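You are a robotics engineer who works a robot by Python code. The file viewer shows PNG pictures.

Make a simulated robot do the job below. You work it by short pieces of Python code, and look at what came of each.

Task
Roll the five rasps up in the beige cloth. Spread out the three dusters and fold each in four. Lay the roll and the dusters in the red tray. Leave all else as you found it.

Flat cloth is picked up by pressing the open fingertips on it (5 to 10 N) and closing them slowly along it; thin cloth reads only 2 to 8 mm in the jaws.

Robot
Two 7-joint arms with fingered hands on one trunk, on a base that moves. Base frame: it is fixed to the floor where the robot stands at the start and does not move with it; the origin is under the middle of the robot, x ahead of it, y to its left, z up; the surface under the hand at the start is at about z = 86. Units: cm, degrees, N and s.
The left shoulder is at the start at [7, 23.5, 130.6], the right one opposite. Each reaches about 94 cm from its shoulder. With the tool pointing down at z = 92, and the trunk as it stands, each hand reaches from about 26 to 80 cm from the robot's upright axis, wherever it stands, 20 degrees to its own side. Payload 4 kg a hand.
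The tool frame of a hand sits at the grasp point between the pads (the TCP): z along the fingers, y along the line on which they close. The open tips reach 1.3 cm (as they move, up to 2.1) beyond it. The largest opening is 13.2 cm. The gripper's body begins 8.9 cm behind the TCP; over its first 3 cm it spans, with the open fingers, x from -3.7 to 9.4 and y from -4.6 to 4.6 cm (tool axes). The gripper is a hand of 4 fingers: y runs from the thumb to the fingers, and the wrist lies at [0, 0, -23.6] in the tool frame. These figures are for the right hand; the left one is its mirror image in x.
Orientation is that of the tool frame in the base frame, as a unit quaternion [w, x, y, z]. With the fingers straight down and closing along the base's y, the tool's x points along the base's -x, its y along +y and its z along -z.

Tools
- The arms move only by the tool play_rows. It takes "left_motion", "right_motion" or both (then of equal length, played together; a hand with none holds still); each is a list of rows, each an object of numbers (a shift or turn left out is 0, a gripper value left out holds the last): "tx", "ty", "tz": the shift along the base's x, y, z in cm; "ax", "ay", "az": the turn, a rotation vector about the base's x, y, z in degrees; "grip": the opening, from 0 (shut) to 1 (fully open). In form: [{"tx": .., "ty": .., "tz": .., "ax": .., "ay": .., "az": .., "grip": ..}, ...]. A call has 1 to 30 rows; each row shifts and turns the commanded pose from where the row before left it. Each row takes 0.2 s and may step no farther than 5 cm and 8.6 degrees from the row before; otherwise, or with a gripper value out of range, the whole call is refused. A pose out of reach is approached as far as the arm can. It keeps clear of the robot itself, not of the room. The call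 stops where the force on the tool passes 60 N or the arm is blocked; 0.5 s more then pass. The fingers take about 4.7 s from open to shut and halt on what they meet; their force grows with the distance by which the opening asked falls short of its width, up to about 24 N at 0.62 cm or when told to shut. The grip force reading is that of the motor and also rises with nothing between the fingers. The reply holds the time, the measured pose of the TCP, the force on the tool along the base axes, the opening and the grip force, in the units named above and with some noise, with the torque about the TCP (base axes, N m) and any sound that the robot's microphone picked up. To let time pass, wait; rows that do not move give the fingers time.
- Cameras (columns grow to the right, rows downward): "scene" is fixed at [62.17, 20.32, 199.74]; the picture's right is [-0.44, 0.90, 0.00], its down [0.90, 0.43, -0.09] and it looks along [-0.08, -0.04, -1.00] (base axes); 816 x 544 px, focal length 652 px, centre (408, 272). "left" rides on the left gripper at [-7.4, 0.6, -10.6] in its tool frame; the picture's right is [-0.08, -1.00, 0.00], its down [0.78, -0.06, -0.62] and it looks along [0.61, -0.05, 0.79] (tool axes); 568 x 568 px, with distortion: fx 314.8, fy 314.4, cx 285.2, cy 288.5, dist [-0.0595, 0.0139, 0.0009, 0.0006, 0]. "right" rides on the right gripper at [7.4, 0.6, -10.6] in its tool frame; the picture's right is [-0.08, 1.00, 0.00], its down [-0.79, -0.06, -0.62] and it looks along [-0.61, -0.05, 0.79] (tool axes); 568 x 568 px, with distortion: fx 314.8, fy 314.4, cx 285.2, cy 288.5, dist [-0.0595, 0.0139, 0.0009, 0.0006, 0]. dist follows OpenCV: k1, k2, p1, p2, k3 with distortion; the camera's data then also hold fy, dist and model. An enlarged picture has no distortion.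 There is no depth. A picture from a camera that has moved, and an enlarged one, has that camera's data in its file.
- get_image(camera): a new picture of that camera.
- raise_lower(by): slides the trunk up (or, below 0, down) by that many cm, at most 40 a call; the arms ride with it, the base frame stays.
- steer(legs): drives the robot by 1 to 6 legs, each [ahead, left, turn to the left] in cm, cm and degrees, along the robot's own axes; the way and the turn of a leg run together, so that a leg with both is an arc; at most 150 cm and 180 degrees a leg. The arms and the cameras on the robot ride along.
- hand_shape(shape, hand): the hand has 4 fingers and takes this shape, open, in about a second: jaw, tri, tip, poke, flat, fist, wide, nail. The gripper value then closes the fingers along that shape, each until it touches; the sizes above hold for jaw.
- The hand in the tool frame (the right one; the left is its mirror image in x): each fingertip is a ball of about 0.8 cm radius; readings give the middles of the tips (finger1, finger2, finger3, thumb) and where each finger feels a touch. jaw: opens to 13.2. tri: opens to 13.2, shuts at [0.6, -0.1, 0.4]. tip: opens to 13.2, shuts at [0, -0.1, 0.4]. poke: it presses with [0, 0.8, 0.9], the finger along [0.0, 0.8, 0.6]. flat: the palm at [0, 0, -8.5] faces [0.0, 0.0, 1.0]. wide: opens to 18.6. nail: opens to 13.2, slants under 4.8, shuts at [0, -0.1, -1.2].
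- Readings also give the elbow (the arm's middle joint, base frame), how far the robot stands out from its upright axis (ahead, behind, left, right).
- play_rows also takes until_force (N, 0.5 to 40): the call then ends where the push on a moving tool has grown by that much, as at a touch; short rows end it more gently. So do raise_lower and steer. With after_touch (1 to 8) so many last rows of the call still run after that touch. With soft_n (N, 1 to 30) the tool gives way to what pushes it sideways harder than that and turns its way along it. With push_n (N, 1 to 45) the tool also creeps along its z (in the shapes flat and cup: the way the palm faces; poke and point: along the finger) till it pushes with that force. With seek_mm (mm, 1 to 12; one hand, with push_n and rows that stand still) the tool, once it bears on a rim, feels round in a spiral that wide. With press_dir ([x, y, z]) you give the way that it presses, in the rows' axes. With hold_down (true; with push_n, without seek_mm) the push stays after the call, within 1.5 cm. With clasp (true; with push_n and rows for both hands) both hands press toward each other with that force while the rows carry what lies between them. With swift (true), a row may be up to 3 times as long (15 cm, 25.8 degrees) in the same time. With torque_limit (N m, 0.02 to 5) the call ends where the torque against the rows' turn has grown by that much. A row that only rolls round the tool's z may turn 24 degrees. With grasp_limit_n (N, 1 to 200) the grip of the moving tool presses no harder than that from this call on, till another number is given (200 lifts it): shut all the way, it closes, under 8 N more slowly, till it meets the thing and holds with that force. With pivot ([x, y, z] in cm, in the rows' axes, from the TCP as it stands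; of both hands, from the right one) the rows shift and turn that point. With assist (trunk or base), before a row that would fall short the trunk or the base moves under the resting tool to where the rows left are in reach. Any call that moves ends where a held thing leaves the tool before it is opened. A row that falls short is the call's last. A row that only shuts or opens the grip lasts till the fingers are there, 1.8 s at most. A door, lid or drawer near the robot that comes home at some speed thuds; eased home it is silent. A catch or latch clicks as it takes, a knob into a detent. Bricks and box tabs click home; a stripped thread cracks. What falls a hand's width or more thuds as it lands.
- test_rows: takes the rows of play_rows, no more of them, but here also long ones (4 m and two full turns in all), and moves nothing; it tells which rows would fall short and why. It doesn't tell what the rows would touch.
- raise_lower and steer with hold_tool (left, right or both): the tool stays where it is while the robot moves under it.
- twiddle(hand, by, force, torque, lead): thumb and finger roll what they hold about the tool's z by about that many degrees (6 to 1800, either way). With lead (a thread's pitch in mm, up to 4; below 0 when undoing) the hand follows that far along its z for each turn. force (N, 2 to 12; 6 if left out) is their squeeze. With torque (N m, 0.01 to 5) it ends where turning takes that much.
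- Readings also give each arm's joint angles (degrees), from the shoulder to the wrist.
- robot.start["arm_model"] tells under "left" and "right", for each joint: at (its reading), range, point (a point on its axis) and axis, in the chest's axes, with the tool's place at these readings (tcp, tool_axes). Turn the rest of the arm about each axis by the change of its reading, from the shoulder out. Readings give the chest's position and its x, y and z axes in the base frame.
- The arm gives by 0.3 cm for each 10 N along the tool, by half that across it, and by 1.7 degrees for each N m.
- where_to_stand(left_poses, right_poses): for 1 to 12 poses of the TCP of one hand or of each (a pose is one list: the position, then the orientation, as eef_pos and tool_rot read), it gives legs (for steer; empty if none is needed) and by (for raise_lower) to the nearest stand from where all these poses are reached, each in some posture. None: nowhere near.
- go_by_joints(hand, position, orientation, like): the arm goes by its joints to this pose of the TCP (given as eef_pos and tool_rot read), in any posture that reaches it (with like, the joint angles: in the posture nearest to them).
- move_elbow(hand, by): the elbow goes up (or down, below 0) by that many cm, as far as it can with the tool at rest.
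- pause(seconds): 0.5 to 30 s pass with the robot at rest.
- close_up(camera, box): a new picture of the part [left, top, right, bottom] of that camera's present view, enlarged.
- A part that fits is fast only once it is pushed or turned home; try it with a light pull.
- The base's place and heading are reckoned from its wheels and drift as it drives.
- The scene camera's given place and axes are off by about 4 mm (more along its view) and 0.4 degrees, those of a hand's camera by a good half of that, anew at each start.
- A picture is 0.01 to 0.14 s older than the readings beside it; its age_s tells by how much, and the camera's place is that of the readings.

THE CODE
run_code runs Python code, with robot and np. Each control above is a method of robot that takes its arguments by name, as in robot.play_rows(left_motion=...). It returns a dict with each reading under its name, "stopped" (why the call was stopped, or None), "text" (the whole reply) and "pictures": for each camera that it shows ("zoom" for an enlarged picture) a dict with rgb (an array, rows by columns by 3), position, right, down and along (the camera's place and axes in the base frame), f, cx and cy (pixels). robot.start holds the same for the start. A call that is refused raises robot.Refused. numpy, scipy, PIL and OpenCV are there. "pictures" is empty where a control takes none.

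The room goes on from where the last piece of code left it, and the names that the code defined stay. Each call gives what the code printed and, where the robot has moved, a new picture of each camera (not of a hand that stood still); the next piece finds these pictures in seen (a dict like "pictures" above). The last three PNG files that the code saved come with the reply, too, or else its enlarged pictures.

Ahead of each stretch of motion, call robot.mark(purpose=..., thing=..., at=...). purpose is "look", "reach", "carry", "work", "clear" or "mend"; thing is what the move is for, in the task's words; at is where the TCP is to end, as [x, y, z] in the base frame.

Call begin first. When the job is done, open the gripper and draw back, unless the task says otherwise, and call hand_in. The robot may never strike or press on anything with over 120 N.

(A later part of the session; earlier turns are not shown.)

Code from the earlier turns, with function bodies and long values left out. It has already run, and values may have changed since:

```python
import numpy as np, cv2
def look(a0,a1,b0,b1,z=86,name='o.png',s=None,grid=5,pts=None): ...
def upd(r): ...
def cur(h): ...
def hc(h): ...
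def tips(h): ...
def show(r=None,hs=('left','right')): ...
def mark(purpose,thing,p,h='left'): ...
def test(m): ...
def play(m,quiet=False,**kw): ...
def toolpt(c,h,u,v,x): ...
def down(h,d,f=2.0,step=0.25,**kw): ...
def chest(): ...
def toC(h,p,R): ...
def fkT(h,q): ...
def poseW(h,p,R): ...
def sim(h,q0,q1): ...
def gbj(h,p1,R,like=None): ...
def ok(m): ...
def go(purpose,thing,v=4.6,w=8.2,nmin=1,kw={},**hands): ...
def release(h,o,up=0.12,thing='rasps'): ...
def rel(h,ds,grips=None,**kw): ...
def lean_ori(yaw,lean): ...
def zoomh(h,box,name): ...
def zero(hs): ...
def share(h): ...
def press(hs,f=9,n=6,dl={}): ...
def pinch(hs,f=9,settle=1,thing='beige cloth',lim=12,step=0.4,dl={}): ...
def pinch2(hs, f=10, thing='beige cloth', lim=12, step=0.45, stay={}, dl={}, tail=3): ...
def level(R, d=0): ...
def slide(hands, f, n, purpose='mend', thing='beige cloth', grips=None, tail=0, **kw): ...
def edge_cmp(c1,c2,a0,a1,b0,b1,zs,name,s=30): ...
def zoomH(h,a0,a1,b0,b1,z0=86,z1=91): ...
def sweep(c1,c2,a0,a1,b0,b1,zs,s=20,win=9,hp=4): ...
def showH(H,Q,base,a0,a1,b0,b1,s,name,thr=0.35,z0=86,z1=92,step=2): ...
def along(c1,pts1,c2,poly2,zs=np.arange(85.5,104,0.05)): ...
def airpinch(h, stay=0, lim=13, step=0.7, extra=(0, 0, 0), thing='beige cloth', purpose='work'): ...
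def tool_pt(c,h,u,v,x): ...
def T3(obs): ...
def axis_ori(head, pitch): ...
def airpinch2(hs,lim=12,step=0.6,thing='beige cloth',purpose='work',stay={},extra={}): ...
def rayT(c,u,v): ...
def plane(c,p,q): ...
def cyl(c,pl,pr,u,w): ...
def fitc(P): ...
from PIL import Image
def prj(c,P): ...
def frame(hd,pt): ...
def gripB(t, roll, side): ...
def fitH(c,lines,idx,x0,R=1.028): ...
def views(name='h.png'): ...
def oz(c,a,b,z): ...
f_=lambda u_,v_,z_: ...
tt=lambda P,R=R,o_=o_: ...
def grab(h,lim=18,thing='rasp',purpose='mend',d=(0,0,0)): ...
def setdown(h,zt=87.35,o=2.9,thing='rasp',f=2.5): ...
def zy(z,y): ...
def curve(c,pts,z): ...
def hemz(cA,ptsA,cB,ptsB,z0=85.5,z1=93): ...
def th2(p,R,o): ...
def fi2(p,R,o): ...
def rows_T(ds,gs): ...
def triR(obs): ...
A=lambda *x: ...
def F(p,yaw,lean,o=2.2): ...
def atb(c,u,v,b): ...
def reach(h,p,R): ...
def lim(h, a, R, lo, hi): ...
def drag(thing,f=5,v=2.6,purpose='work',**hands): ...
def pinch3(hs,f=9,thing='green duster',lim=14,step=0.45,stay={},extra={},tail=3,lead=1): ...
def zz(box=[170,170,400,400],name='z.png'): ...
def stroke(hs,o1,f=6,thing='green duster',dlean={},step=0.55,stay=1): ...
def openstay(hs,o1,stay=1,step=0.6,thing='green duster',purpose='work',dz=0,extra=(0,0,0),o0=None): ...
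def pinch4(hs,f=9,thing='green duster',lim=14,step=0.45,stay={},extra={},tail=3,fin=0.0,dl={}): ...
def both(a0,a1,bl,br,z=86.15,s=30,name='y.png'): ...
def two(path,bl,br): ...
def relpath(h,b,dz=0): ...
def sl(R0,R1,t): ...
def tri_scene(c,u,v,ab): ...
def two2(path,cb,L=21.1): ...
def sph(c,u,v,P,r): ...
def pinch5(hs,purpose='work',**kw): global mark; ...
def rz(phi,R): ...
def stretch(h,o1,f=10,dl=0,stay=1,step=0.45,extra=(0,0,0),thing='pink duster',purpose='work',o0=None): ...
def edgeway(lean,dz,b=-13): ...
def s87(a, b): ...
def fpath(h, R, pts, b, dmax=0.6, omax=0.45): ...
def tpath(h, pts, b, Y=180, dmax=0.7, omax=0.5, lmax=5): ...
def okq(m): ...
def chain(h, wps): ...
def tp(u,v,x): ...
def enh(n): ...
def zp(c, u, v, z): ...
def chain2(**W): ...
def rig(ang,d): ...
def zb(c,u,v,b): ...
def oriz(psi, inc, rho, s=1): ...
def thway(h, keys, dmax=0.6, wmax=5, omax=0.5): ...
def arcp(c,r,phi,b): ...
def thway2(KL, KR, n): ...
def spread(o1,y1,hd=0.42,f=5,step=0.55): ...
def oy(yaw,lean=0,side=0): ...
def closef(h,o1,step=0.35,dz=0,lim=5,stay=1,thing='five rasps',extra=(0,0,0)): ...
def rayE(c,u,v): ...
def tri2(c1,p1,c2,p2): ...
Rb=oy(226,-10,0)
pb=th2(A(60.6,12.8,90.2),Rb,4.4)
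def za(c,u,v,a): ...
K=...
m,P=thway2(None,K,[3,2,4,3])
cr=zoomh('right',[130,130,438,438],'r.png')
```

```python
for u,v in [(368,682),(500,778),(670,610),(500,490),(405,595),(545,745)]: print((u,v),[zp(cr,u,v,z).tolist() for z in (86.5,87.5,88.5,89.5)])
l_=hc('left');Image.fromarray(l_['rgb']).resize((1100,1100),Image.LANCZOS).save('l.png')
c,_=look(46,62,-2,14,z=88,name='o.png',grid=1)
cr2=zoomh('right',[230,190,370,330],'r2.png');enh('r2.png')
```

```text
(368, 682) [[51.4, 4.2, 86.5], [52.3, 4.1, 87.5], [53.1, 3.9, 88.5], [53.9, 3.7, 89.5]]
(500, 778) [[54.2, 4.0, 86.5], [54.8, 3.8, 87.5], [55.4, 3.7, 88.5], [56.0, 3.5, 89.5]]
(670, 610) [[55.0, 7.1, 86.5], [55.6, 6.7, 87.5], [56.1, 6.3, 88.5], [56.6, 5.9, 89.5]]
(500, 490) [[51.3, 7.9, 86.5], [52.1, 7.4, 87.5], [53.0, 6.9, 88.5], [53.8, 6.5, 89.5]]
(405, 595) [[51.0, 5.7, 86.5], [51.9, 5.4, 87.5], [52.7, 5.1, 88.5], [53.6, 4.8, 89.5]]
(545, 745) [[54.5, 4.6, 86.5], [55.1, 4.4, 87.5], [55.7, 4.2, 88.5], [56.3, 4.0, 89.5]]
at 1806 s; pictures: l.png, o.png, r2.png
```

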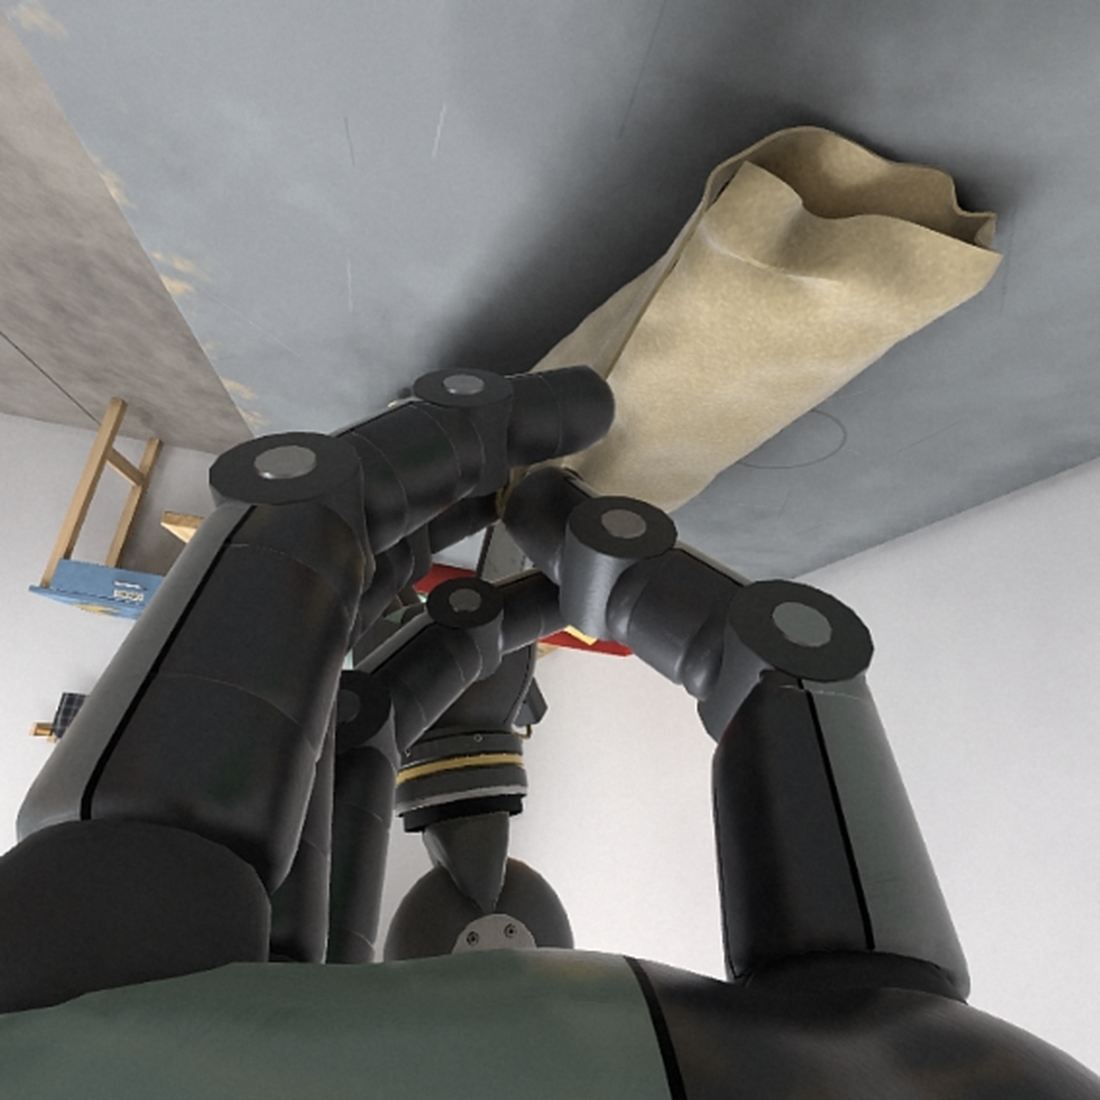

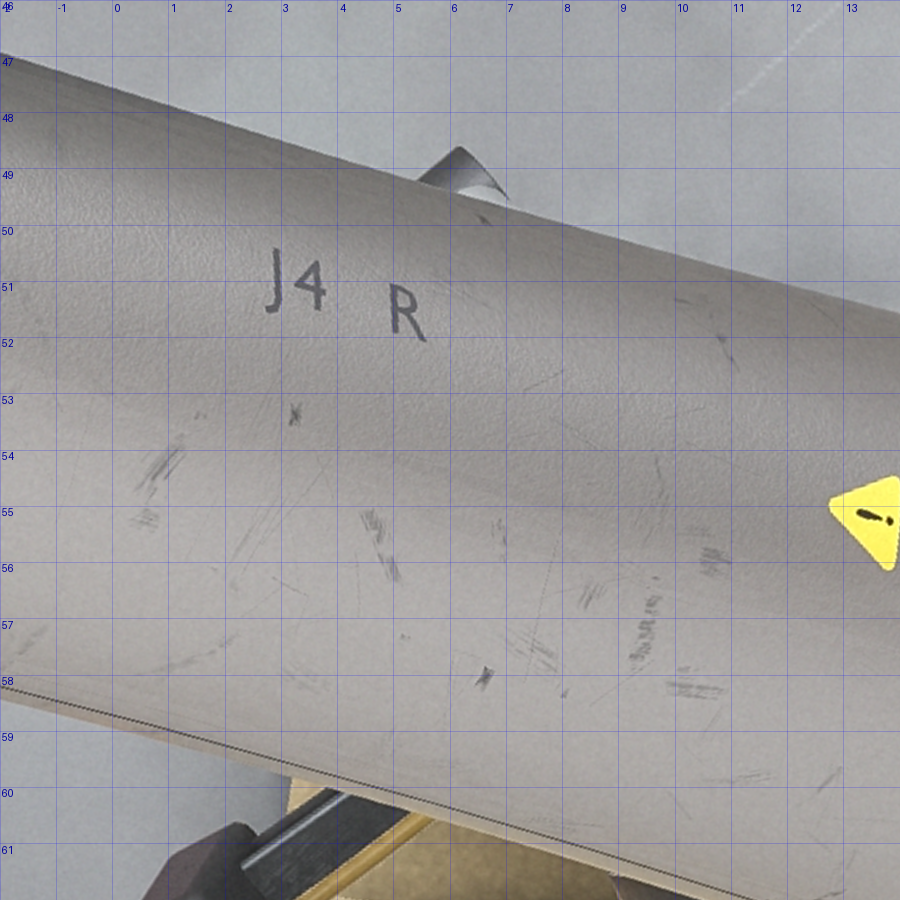

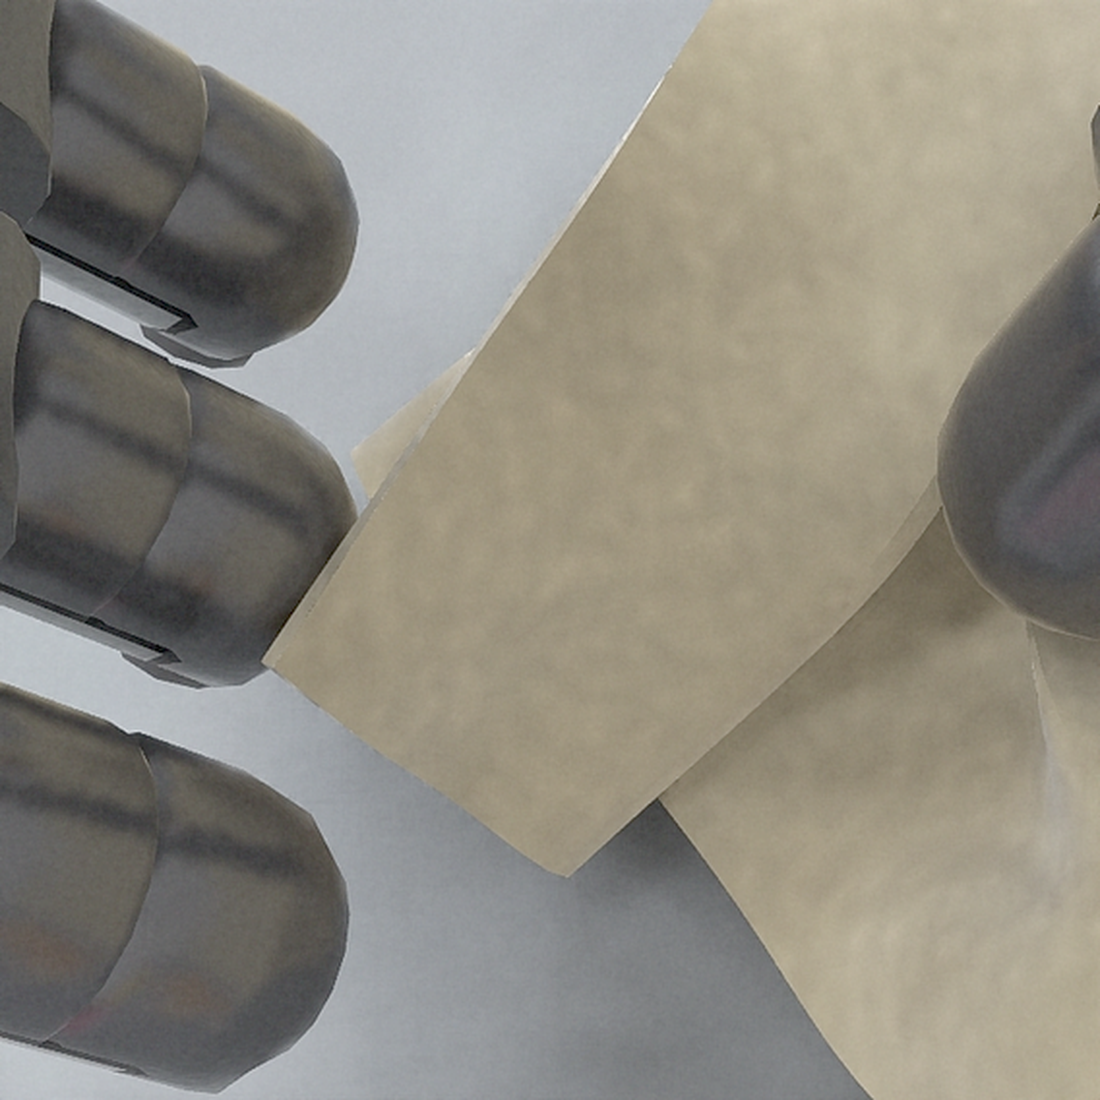

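```python
r=airpinch2(['right'],16,0.5,'beige cloth','reach',stay={'right':0},extra={'right':(-0.1,0.1,-0.1)})
r=upd(robot.play_rows(right_motion=[{'grip':0}]*2));show(r,['right'])
cr=zoomh('right',[130,130,438,438],'r0.png');enh('r0.png')
p,R=cur('right')
r=go('work','beige cloth',v=1.3,w=7,right=[(p+np.array([0,-0.2,2.0]),R,None),(np.array([55.5,5.0,94.5]),oriz(0,12,15,1),None)])
c,_=look(44,76,-4,34,z=88,name='o.png',grid=2)
cr=zoomh('right',[90,90,478,478],'r.png');enh('r.png')
```

```text
t 1807.7 stopped None chest [ 13.07  11.13 130.81]
  right T [54.67  5.94 88.79] y [-0.72 -0.6   0.34] z [-0.26 -0.22 -0.94] F [0.02 0.1  0.9 ] open 0.27 gf 16.0 q [  97.   -1. -122.   89.  -72.   22.  -43.]
  >> left_mean force: [-0.14, -0.13, -0.27] | right_mean force: [-0.06, 0.1, 1.04] | right joints allow a turn about the tool's z of: [220.0, -140.0]
right [[2.36, 0.36, 0.16], [0.02, 1.17, 0.42], [-2.28, 0.36, 0.27], [0.03, -0.14, -0.1]]
t 1808.6 stopped None chest [ 13.07  11.13 130.81]
  right T [54.67  5.94 88.79] y [-0.72 -0.6   0.34] z [-0.26 -0.22 -0.94] F [-0.15  0.24  1.  ] open 0.0 gf 16.1 q [  97.   -1. -122.   89.  -72.   22.  -43.]
  >> left_mean force: [-0.14, -0.12, -0.29] | right_mean force: [-0.05, 0.13, 1.05] | right joints allow a turn about the tool's z of: [220.0, -140.0]
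t 1809.8 stopped stopped in row 4 (right hand): the held thing left the tool; the commanded pose is now the measured one chest [ 13.07  11.03 130.8 ]
  right T [54.67  5.63 91.3 ] y [-0.78 -0.54  0.3 ] z [-0.25 -0.17 -0.95] F [-0.06 -1.12  0.4 ] open 0.0 gf 13.5 q [  99.    4. -118.   94.  -72.   22.  -37.]
  >> right joints allow a turn about the tool's z of: [210.0, -150.0] | stopped in row 4 (right hand): the held thing left the tool; the commanded pose is now the measured one
at 1810 s; pictures: scene, right, r0.png, o.png, r.png
```

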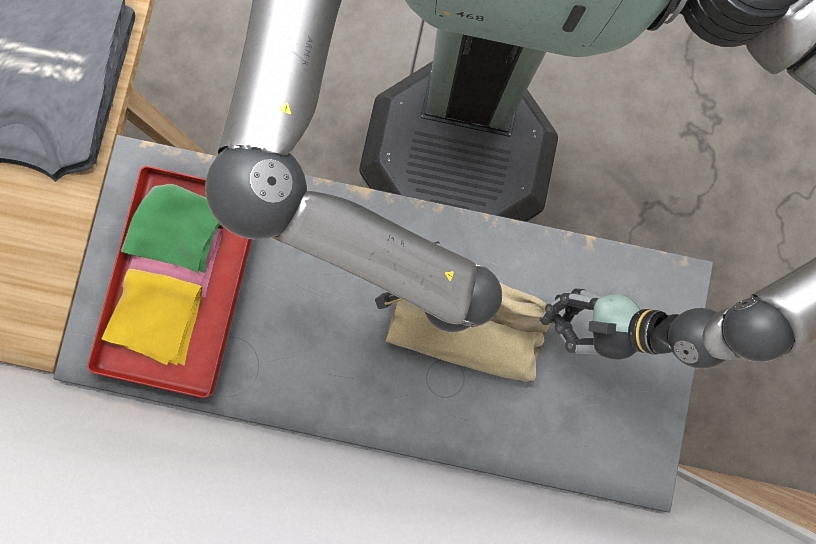

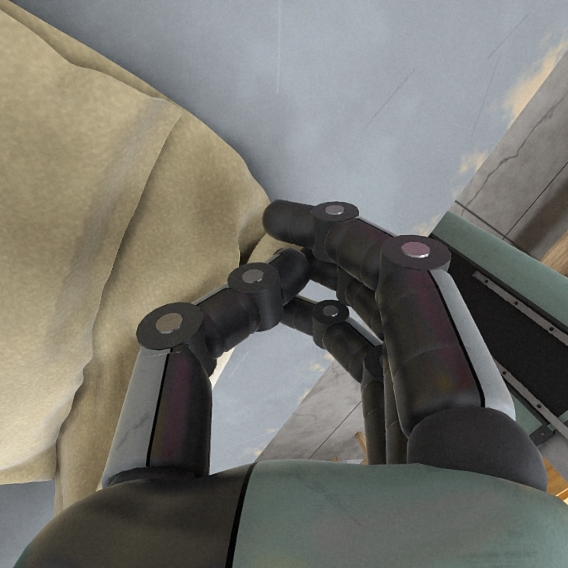

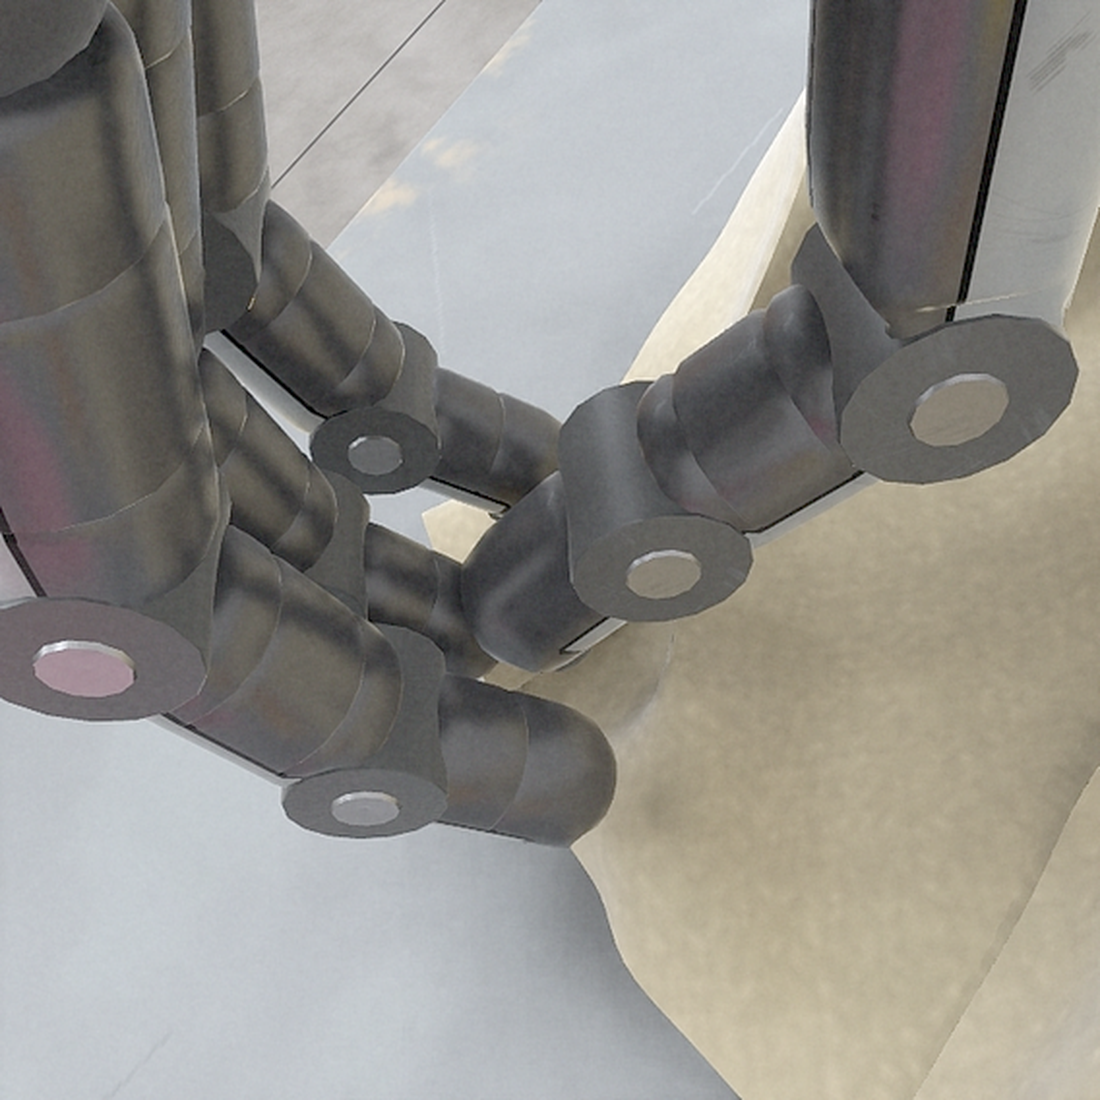

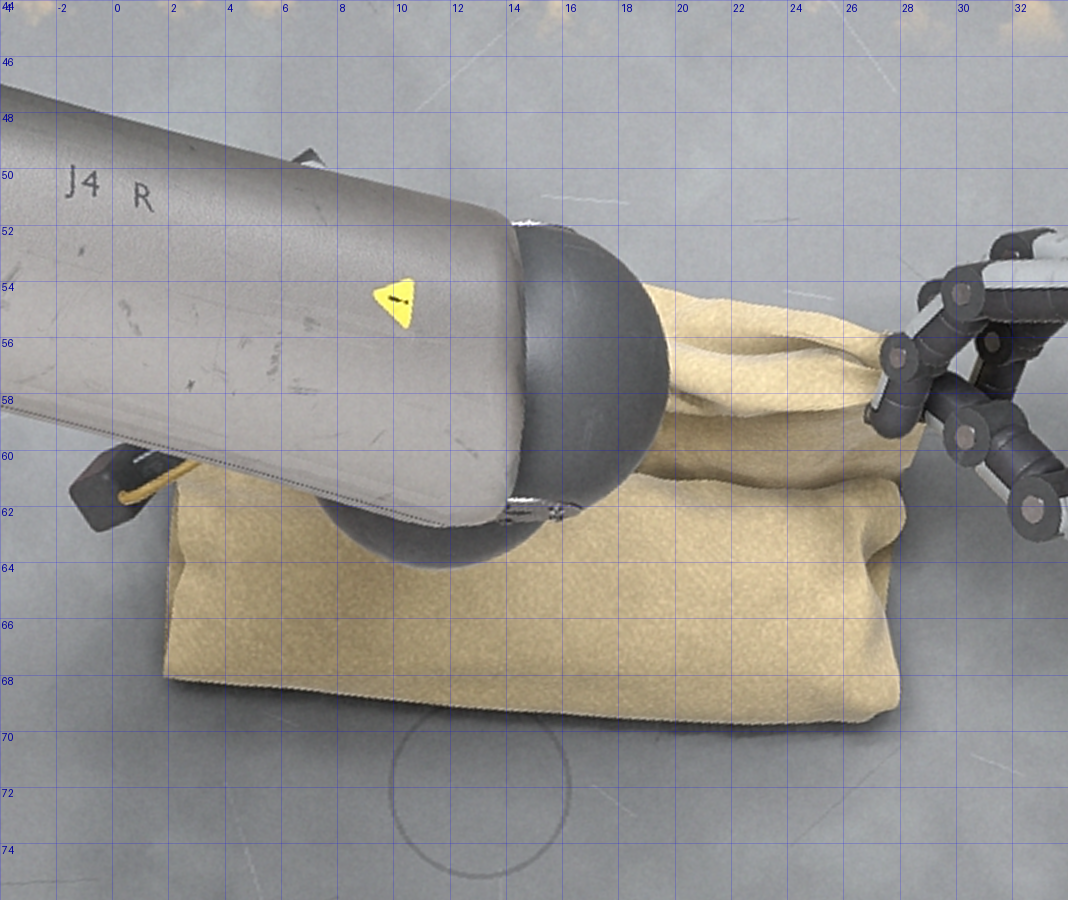

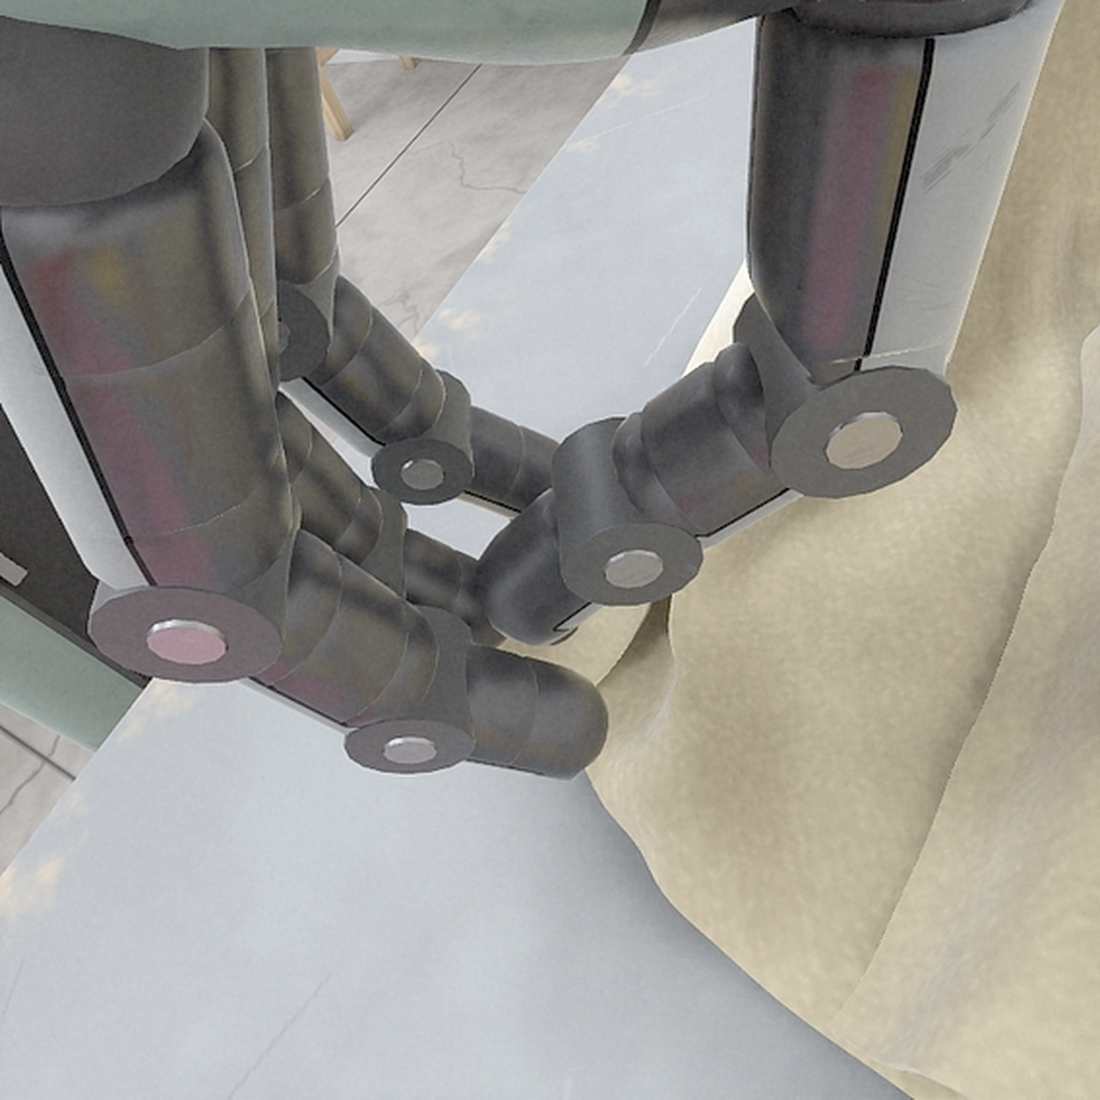

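```python
mark('mend','beige cloth',cur('right')[0],'right')
r=rel('right',[(0,0,0.1)]*6+[(0,0,0)],grips=[1.4,2.0,2.6,3.2,3.8,4.4,None]);print(tips('right'))
cr=zoomh('right',[130,110,438,418],'r.png');enh('r.png')
```

```text
t 1811.7 stopped None chest [ 13.05  11.12 130.81]
  right T [54.65  5.66 91.9 ] y [-0.78 -0.54  0.3 ] z [-0.25 -0.17 -0.95] F [-0.48 -0.29  1.  ] open 4.18 gf 0.1 q [ 100.    4. -118.   94.  -72.   22.  -37.]
  >> right joints allow a turn about the tool's z of: [210.0, -150.0]
[[53.59  2.06 92.29]
 [52.33  3.96 92.26]
 [50.92  5.91 92.28]
 [56.99  7.24 90.58]]
at 1812 s; pictures: scene, right, r.png
```

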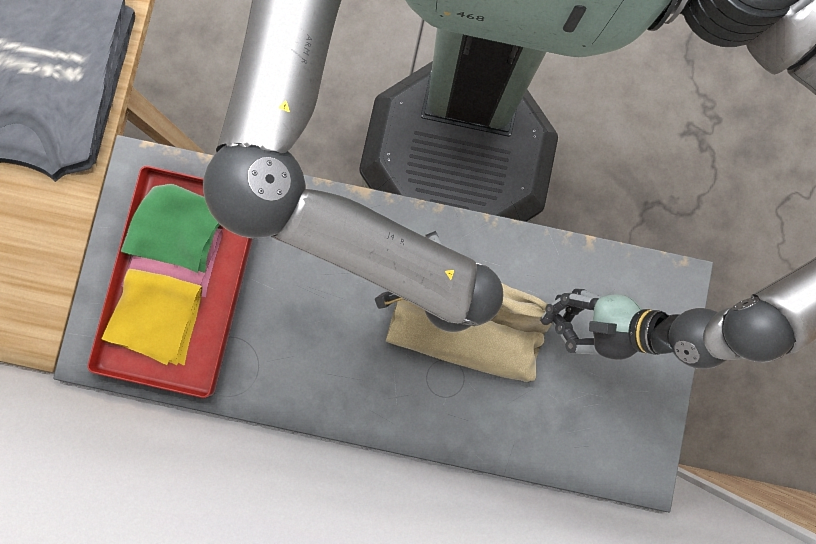

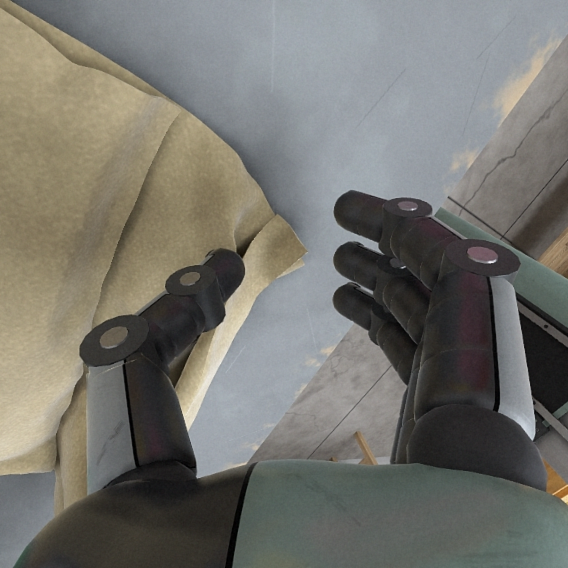

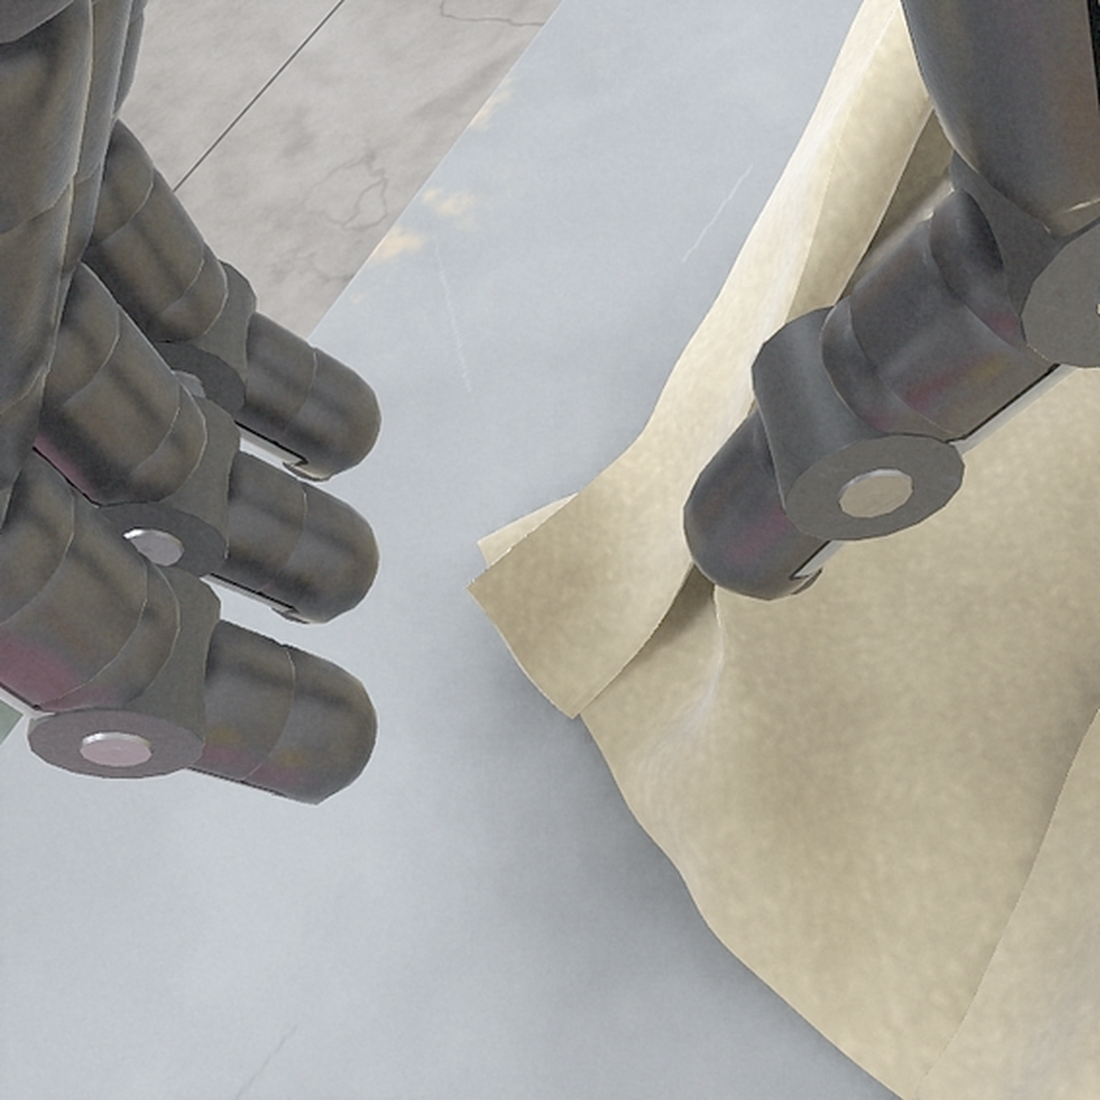

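```python
for u,v in [(468,587),(573,718),(640,650),(690,570),(640,435),(740,250),(478,540),(575,495),(585,715),(710,925)]: print((u,v),[zp(cr,u,v,z).tolist() for z in (86.5,87.5,88.5,89.5)])
```

```text
(468, 587) [[50.6, 6.2, 86.5], [51.3, 5.9, 87.5], [51.9, 5.5, 88.5], [52.6, 5.2, 89.5]]
(573, 718) [[53.6, 4.8, 86.5], [54.1, 4.6, 87.5], [54.6, 4.3, 88.5], [55.0, 4.1, 89.5]]
(640, 650) [[54.1, 6.3, 86.5], [54.5, 5.9, 87.5], [55.0, 5.6, 88.5], [55.4, 5.2, 89.5]]
(690, 570) [[54.2, 7.9, 86.5], [54.7, 7.4, 87.5], [55.1, 7.0, 88.5], [55.5, 6.5, 89.5]]
(640, 435) [[52.1, 10.2, 86.5], [52.7, 9.6, 87.5], [53.3, 9.0, 88.5], [53.8, 8.4, 89.5]]
(740, 250) [[52.0, 15.0, 86.5], [52.6, 14.1, 87.5], [53.2, 13.2, 88.5], [53.7, 12.3, 89.5]]
(478, 540) [[50.3, 7.1, 86.5], [50.9, 6.7, 87.5], [51.6, 6.3, 88.5], [52.3, 5.9, 89.5]]
(575, 495) [[51.6, 8.6, 86.5], [52.2, 8.1, 87.5], [52.8, 7.6, 88.5], [53.4, 7.1, 89.5]]
(585, 715) [[53.8, 4.9, 86.5], [54.2, 4.7, 87.5], [54.7, 4.4, 88.5], [55.2, 4.2, 89.5]]
(710, 925) [[56.9, 2.9, 86.5], [57.1, 2.8, 87.5], [57.4, 2.7, 88.5], [57.7, 2.6, 89.5]]
at 1812 s; pictures: none, as the robot has not moved
```

```python
Rs=oy(178,6,0);ps=fi2(A(49.9,7.4,87.25),Rs,4.4);print(ps)
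r=go('mend','beige cloth',v=1.8,w=8,right=[(ps+np.array([0,0,2.6]),Rs,4.4),(ps,Rs,4.4)]);print(tips('right'))
cr=zoomh('right',[130,130,438,438],'r.png');enh('r.png')
```

```text
[52.83  7.3  88.06]
t 1813.7 stopped None chest [ 13.04  11.09 130.81]
  right T [52.86  7.29 88.01] y [-0.99  0.04 -0.1 ] z [ 0.1  -0.   -0.99] F [-0.19 -0.37  0.5 ] open 4.39 gf 0.0 q [  93.   10. -115.  114.  -68.  -13.   14.]
  >> right joints allow a turn about the tool's z of: [160.0, -200.0]
[[49.88  5.12 87.16]
 [49.95  7.38 87.18]
 [50.    9.69 87.23]
 [56.05  7.24 88.01]]
at 1814 s; pictures: scene, right, r.png
```

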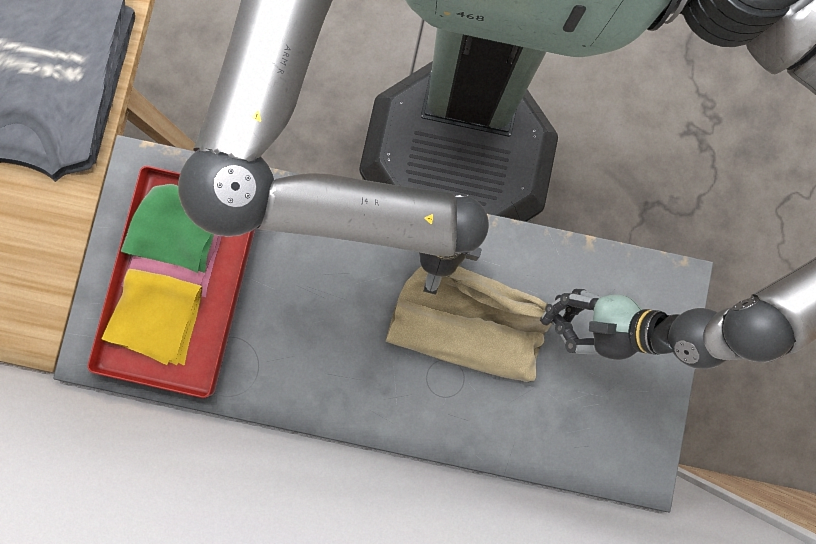

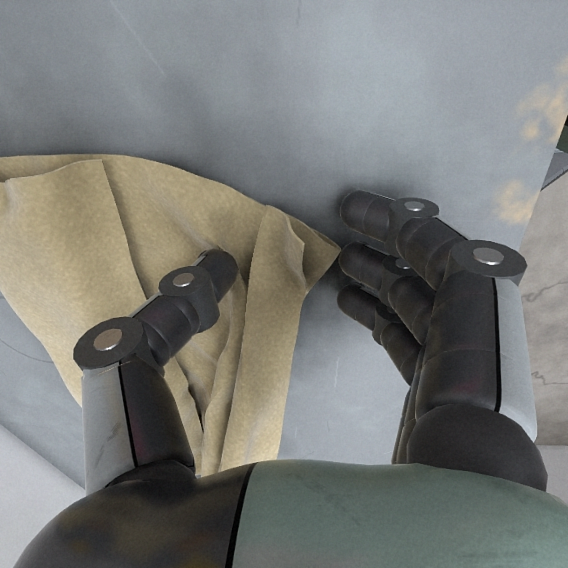

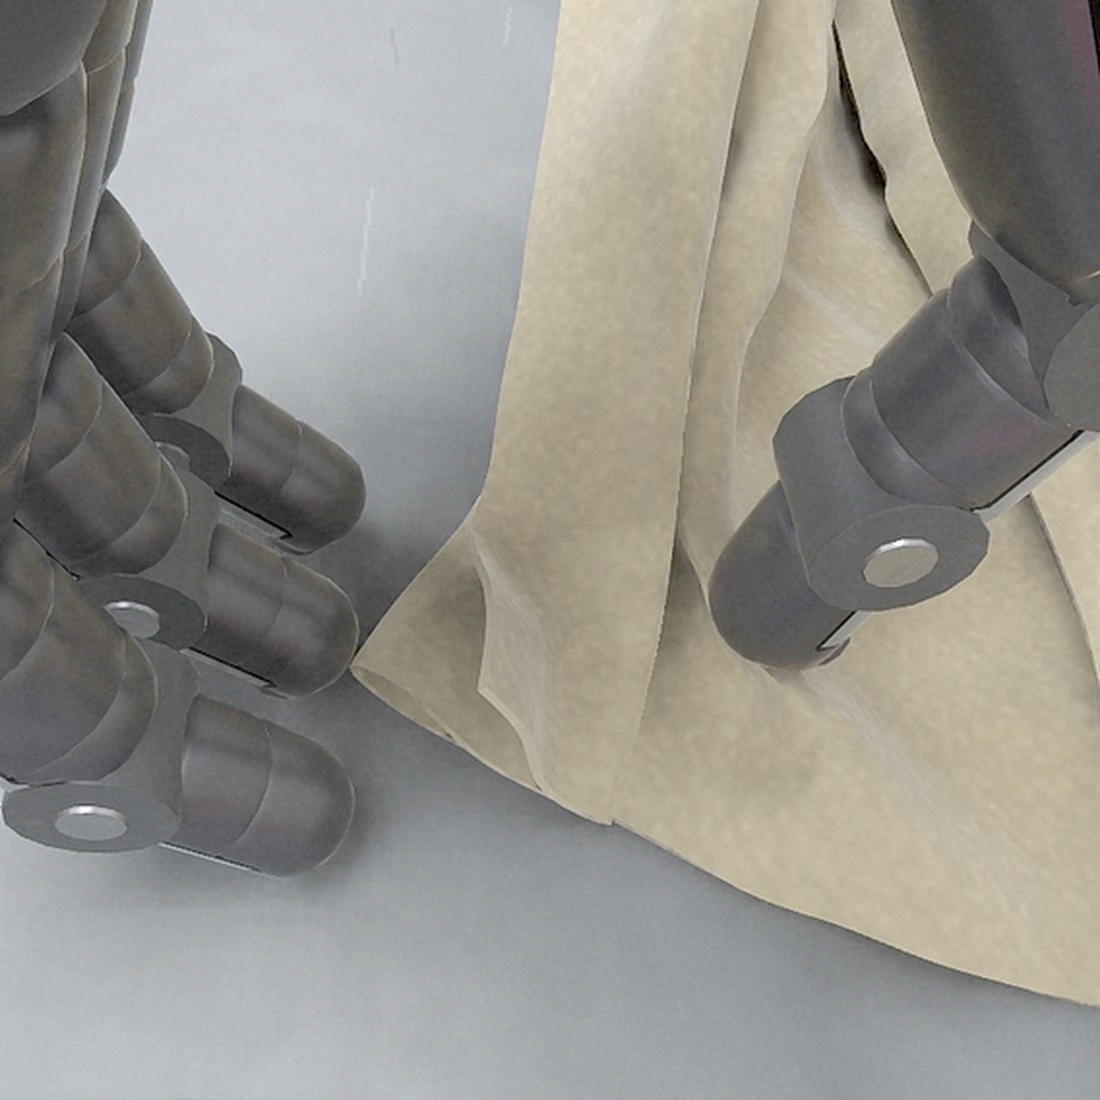

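```python
for u,v in [(480,690),(610,825),(355,665),(480,510),(670,600),(690,380),(520,300)]: print((u,v),[zp(cr,u,v,z).tolist() for z in (86.5,87,87.5,88,88.5)])
```

```text
(480, 690) [[52.2, 6.8, 86.5], [52.1, 6.5, 87.0], [52.1, 6.2, 87.5], [52.0, 5.9, 88.0], [52.0, 5.6, 88.5]]
(610, 825) [[53.5, 4.9, 86.5], [53.4, 4.7, 87.0], [53.3, 4.5, 87.5], [53.2, 4.3, 88.0], [53.1, 4.1, 88.5]]
(355, 665) [[50.6, 7.2, 86.5], [50.6, 6.9, 87.0], [50.6, 6.6, 87.5], [50.7, 6.3, 88.0], [50.7, 6.0, 88.5]]
(480, 510) [[52.4, 9.7, 86.5], [52.3, 9.3, 87.0], [52.3, 8.9, 87.5], [52.2, 8.5, 88.0], [52.1, 8.1, 88.5]]
(670, 600) [[54.9, 8.0, 86.5], [54.7, 7.7, 87.0], [54.5, 7.4, 87.5], [54.4, 7.0, 88.0], [54.2, 6.7, 88.5]]
(690, 380) [[56.0, 12.3, 86.5], [55.8, 11.8, 87.0], [55.6, 11.3, 87.5], [55.4, 10.8, 88.0], [55.1, 10.2, 88.5]]
(520, 300) [[53.4, 14.3, 86.5], [53.3, 13.7, 87.0], [53.2, 13.1, 87.5], [53.1, 12.5, 88.0], [53.0, 11.9, 88.5]]
at 1814 s; pictures: none, as the robot has not moved
```

```python
mark('mend','beige cloth',cur('right')[0],'right')
r=rel('right',[(0,0,-0.02)]*7+[(0,0,0)],grips=list(np.linspace(4.0,1.3,7))+[None],grasp_limit_n=16);print(tips('right'))
cr=zoomh('right',[170,170,398,398],'r.png');enh('r.png')
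```

```text
t 1816.3 stopped None chest [ 13.04  11.11 130.81]
  right T [52.82  7.3  87.93] y [-0.99  0.04 -0.1 ] z [ 0.1  -0.   -0.99] F [0.63 0.47 1.  ] open 1.04 gf 3.0 q [  93.   10. -116.  114.  -67.  -13.   15.]
  >> right joints allow a turn about the tool's z of: [160.0, -200.0]
[[51.88  5.04 87.59]
 [51.8   7.27 87.38]
 [52.03  9.61 87.56]
 [53.61  7.4  88.  ]]
at 1816 s; pictures: scene, right, r.png
```

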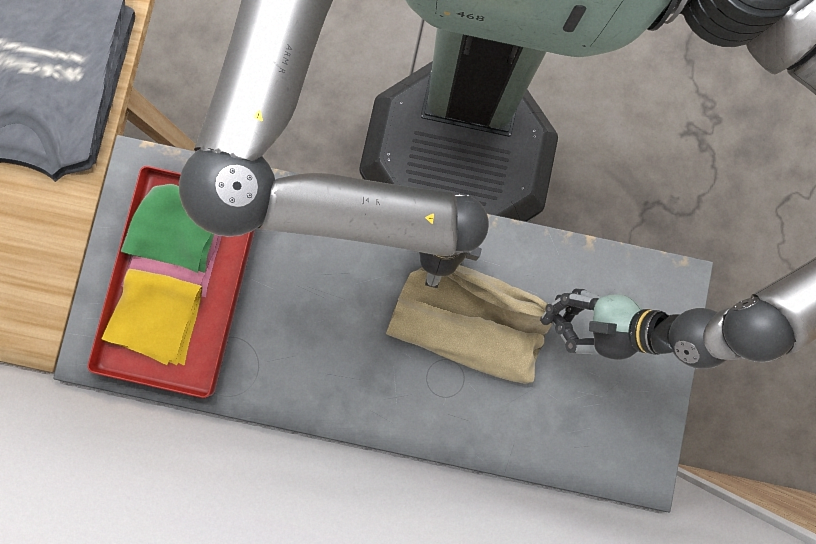

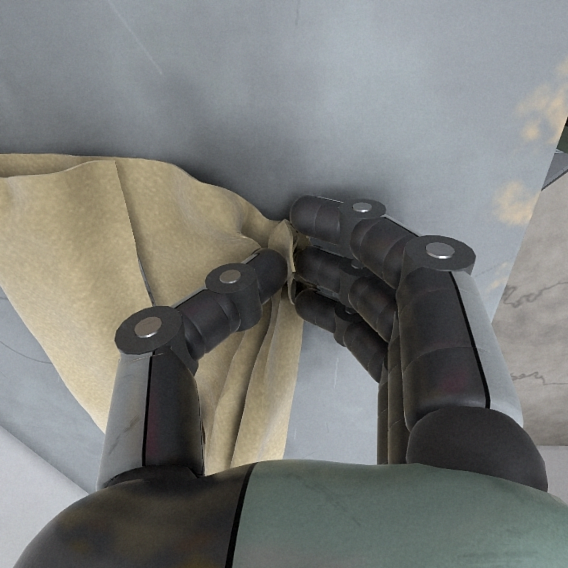

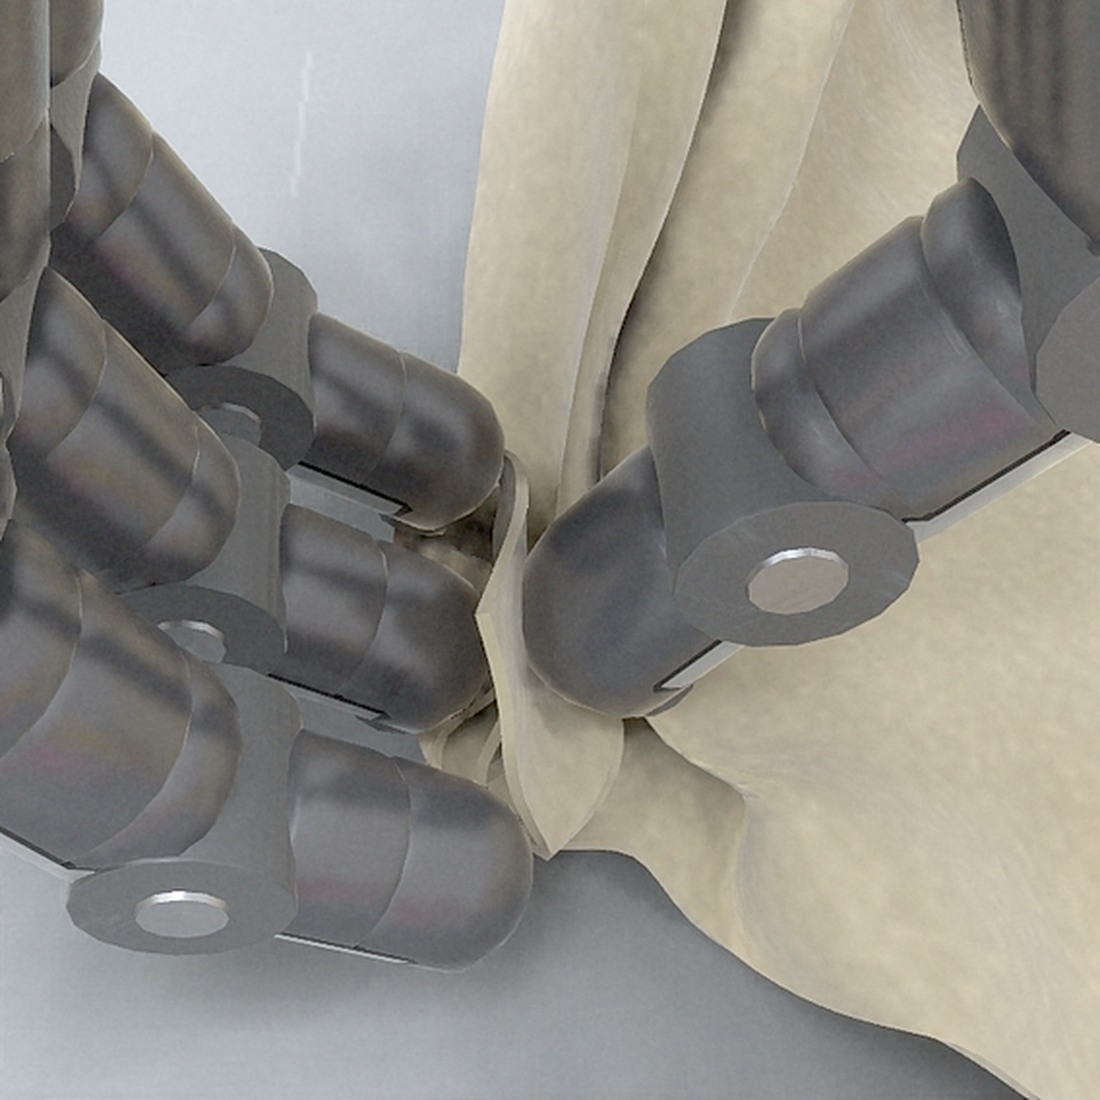

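```python
c,_=look(42,88,-10,40,z=87,name='o.png')
l_,r_=views()
print(cur('left'),cur('right'));print(tips('right'));print(tips('left'))
```

```text
(array([58.98, 27.12, 97.76]), array([[ 0.17, -0.99, -0.  ],
       [-0.79, -0.14, -0.59],
       [ 0.58,  0.1 , -0.81]])) (array([52.82,  7.3 , 87.93]), array([[-0.04, -0.99,  0.1 ],
       [-1.  ,  0.04, -0.  ],
       [ 0.  , -0.1 , -0.99]]))
[[51.88  5.04 87.59]
 [51.8   7.27 87.38]
 [52.03  9.61 87.56]
 [53.61  7.4  88.  ]]
[[58.87 28.96 96.34]
 [57.4  26.45 97.17]
 [59.58 25.27 98.87]
 [58.99 27.01 97.7 ]]
at 1817 s; pictures: o.png, h.png
```

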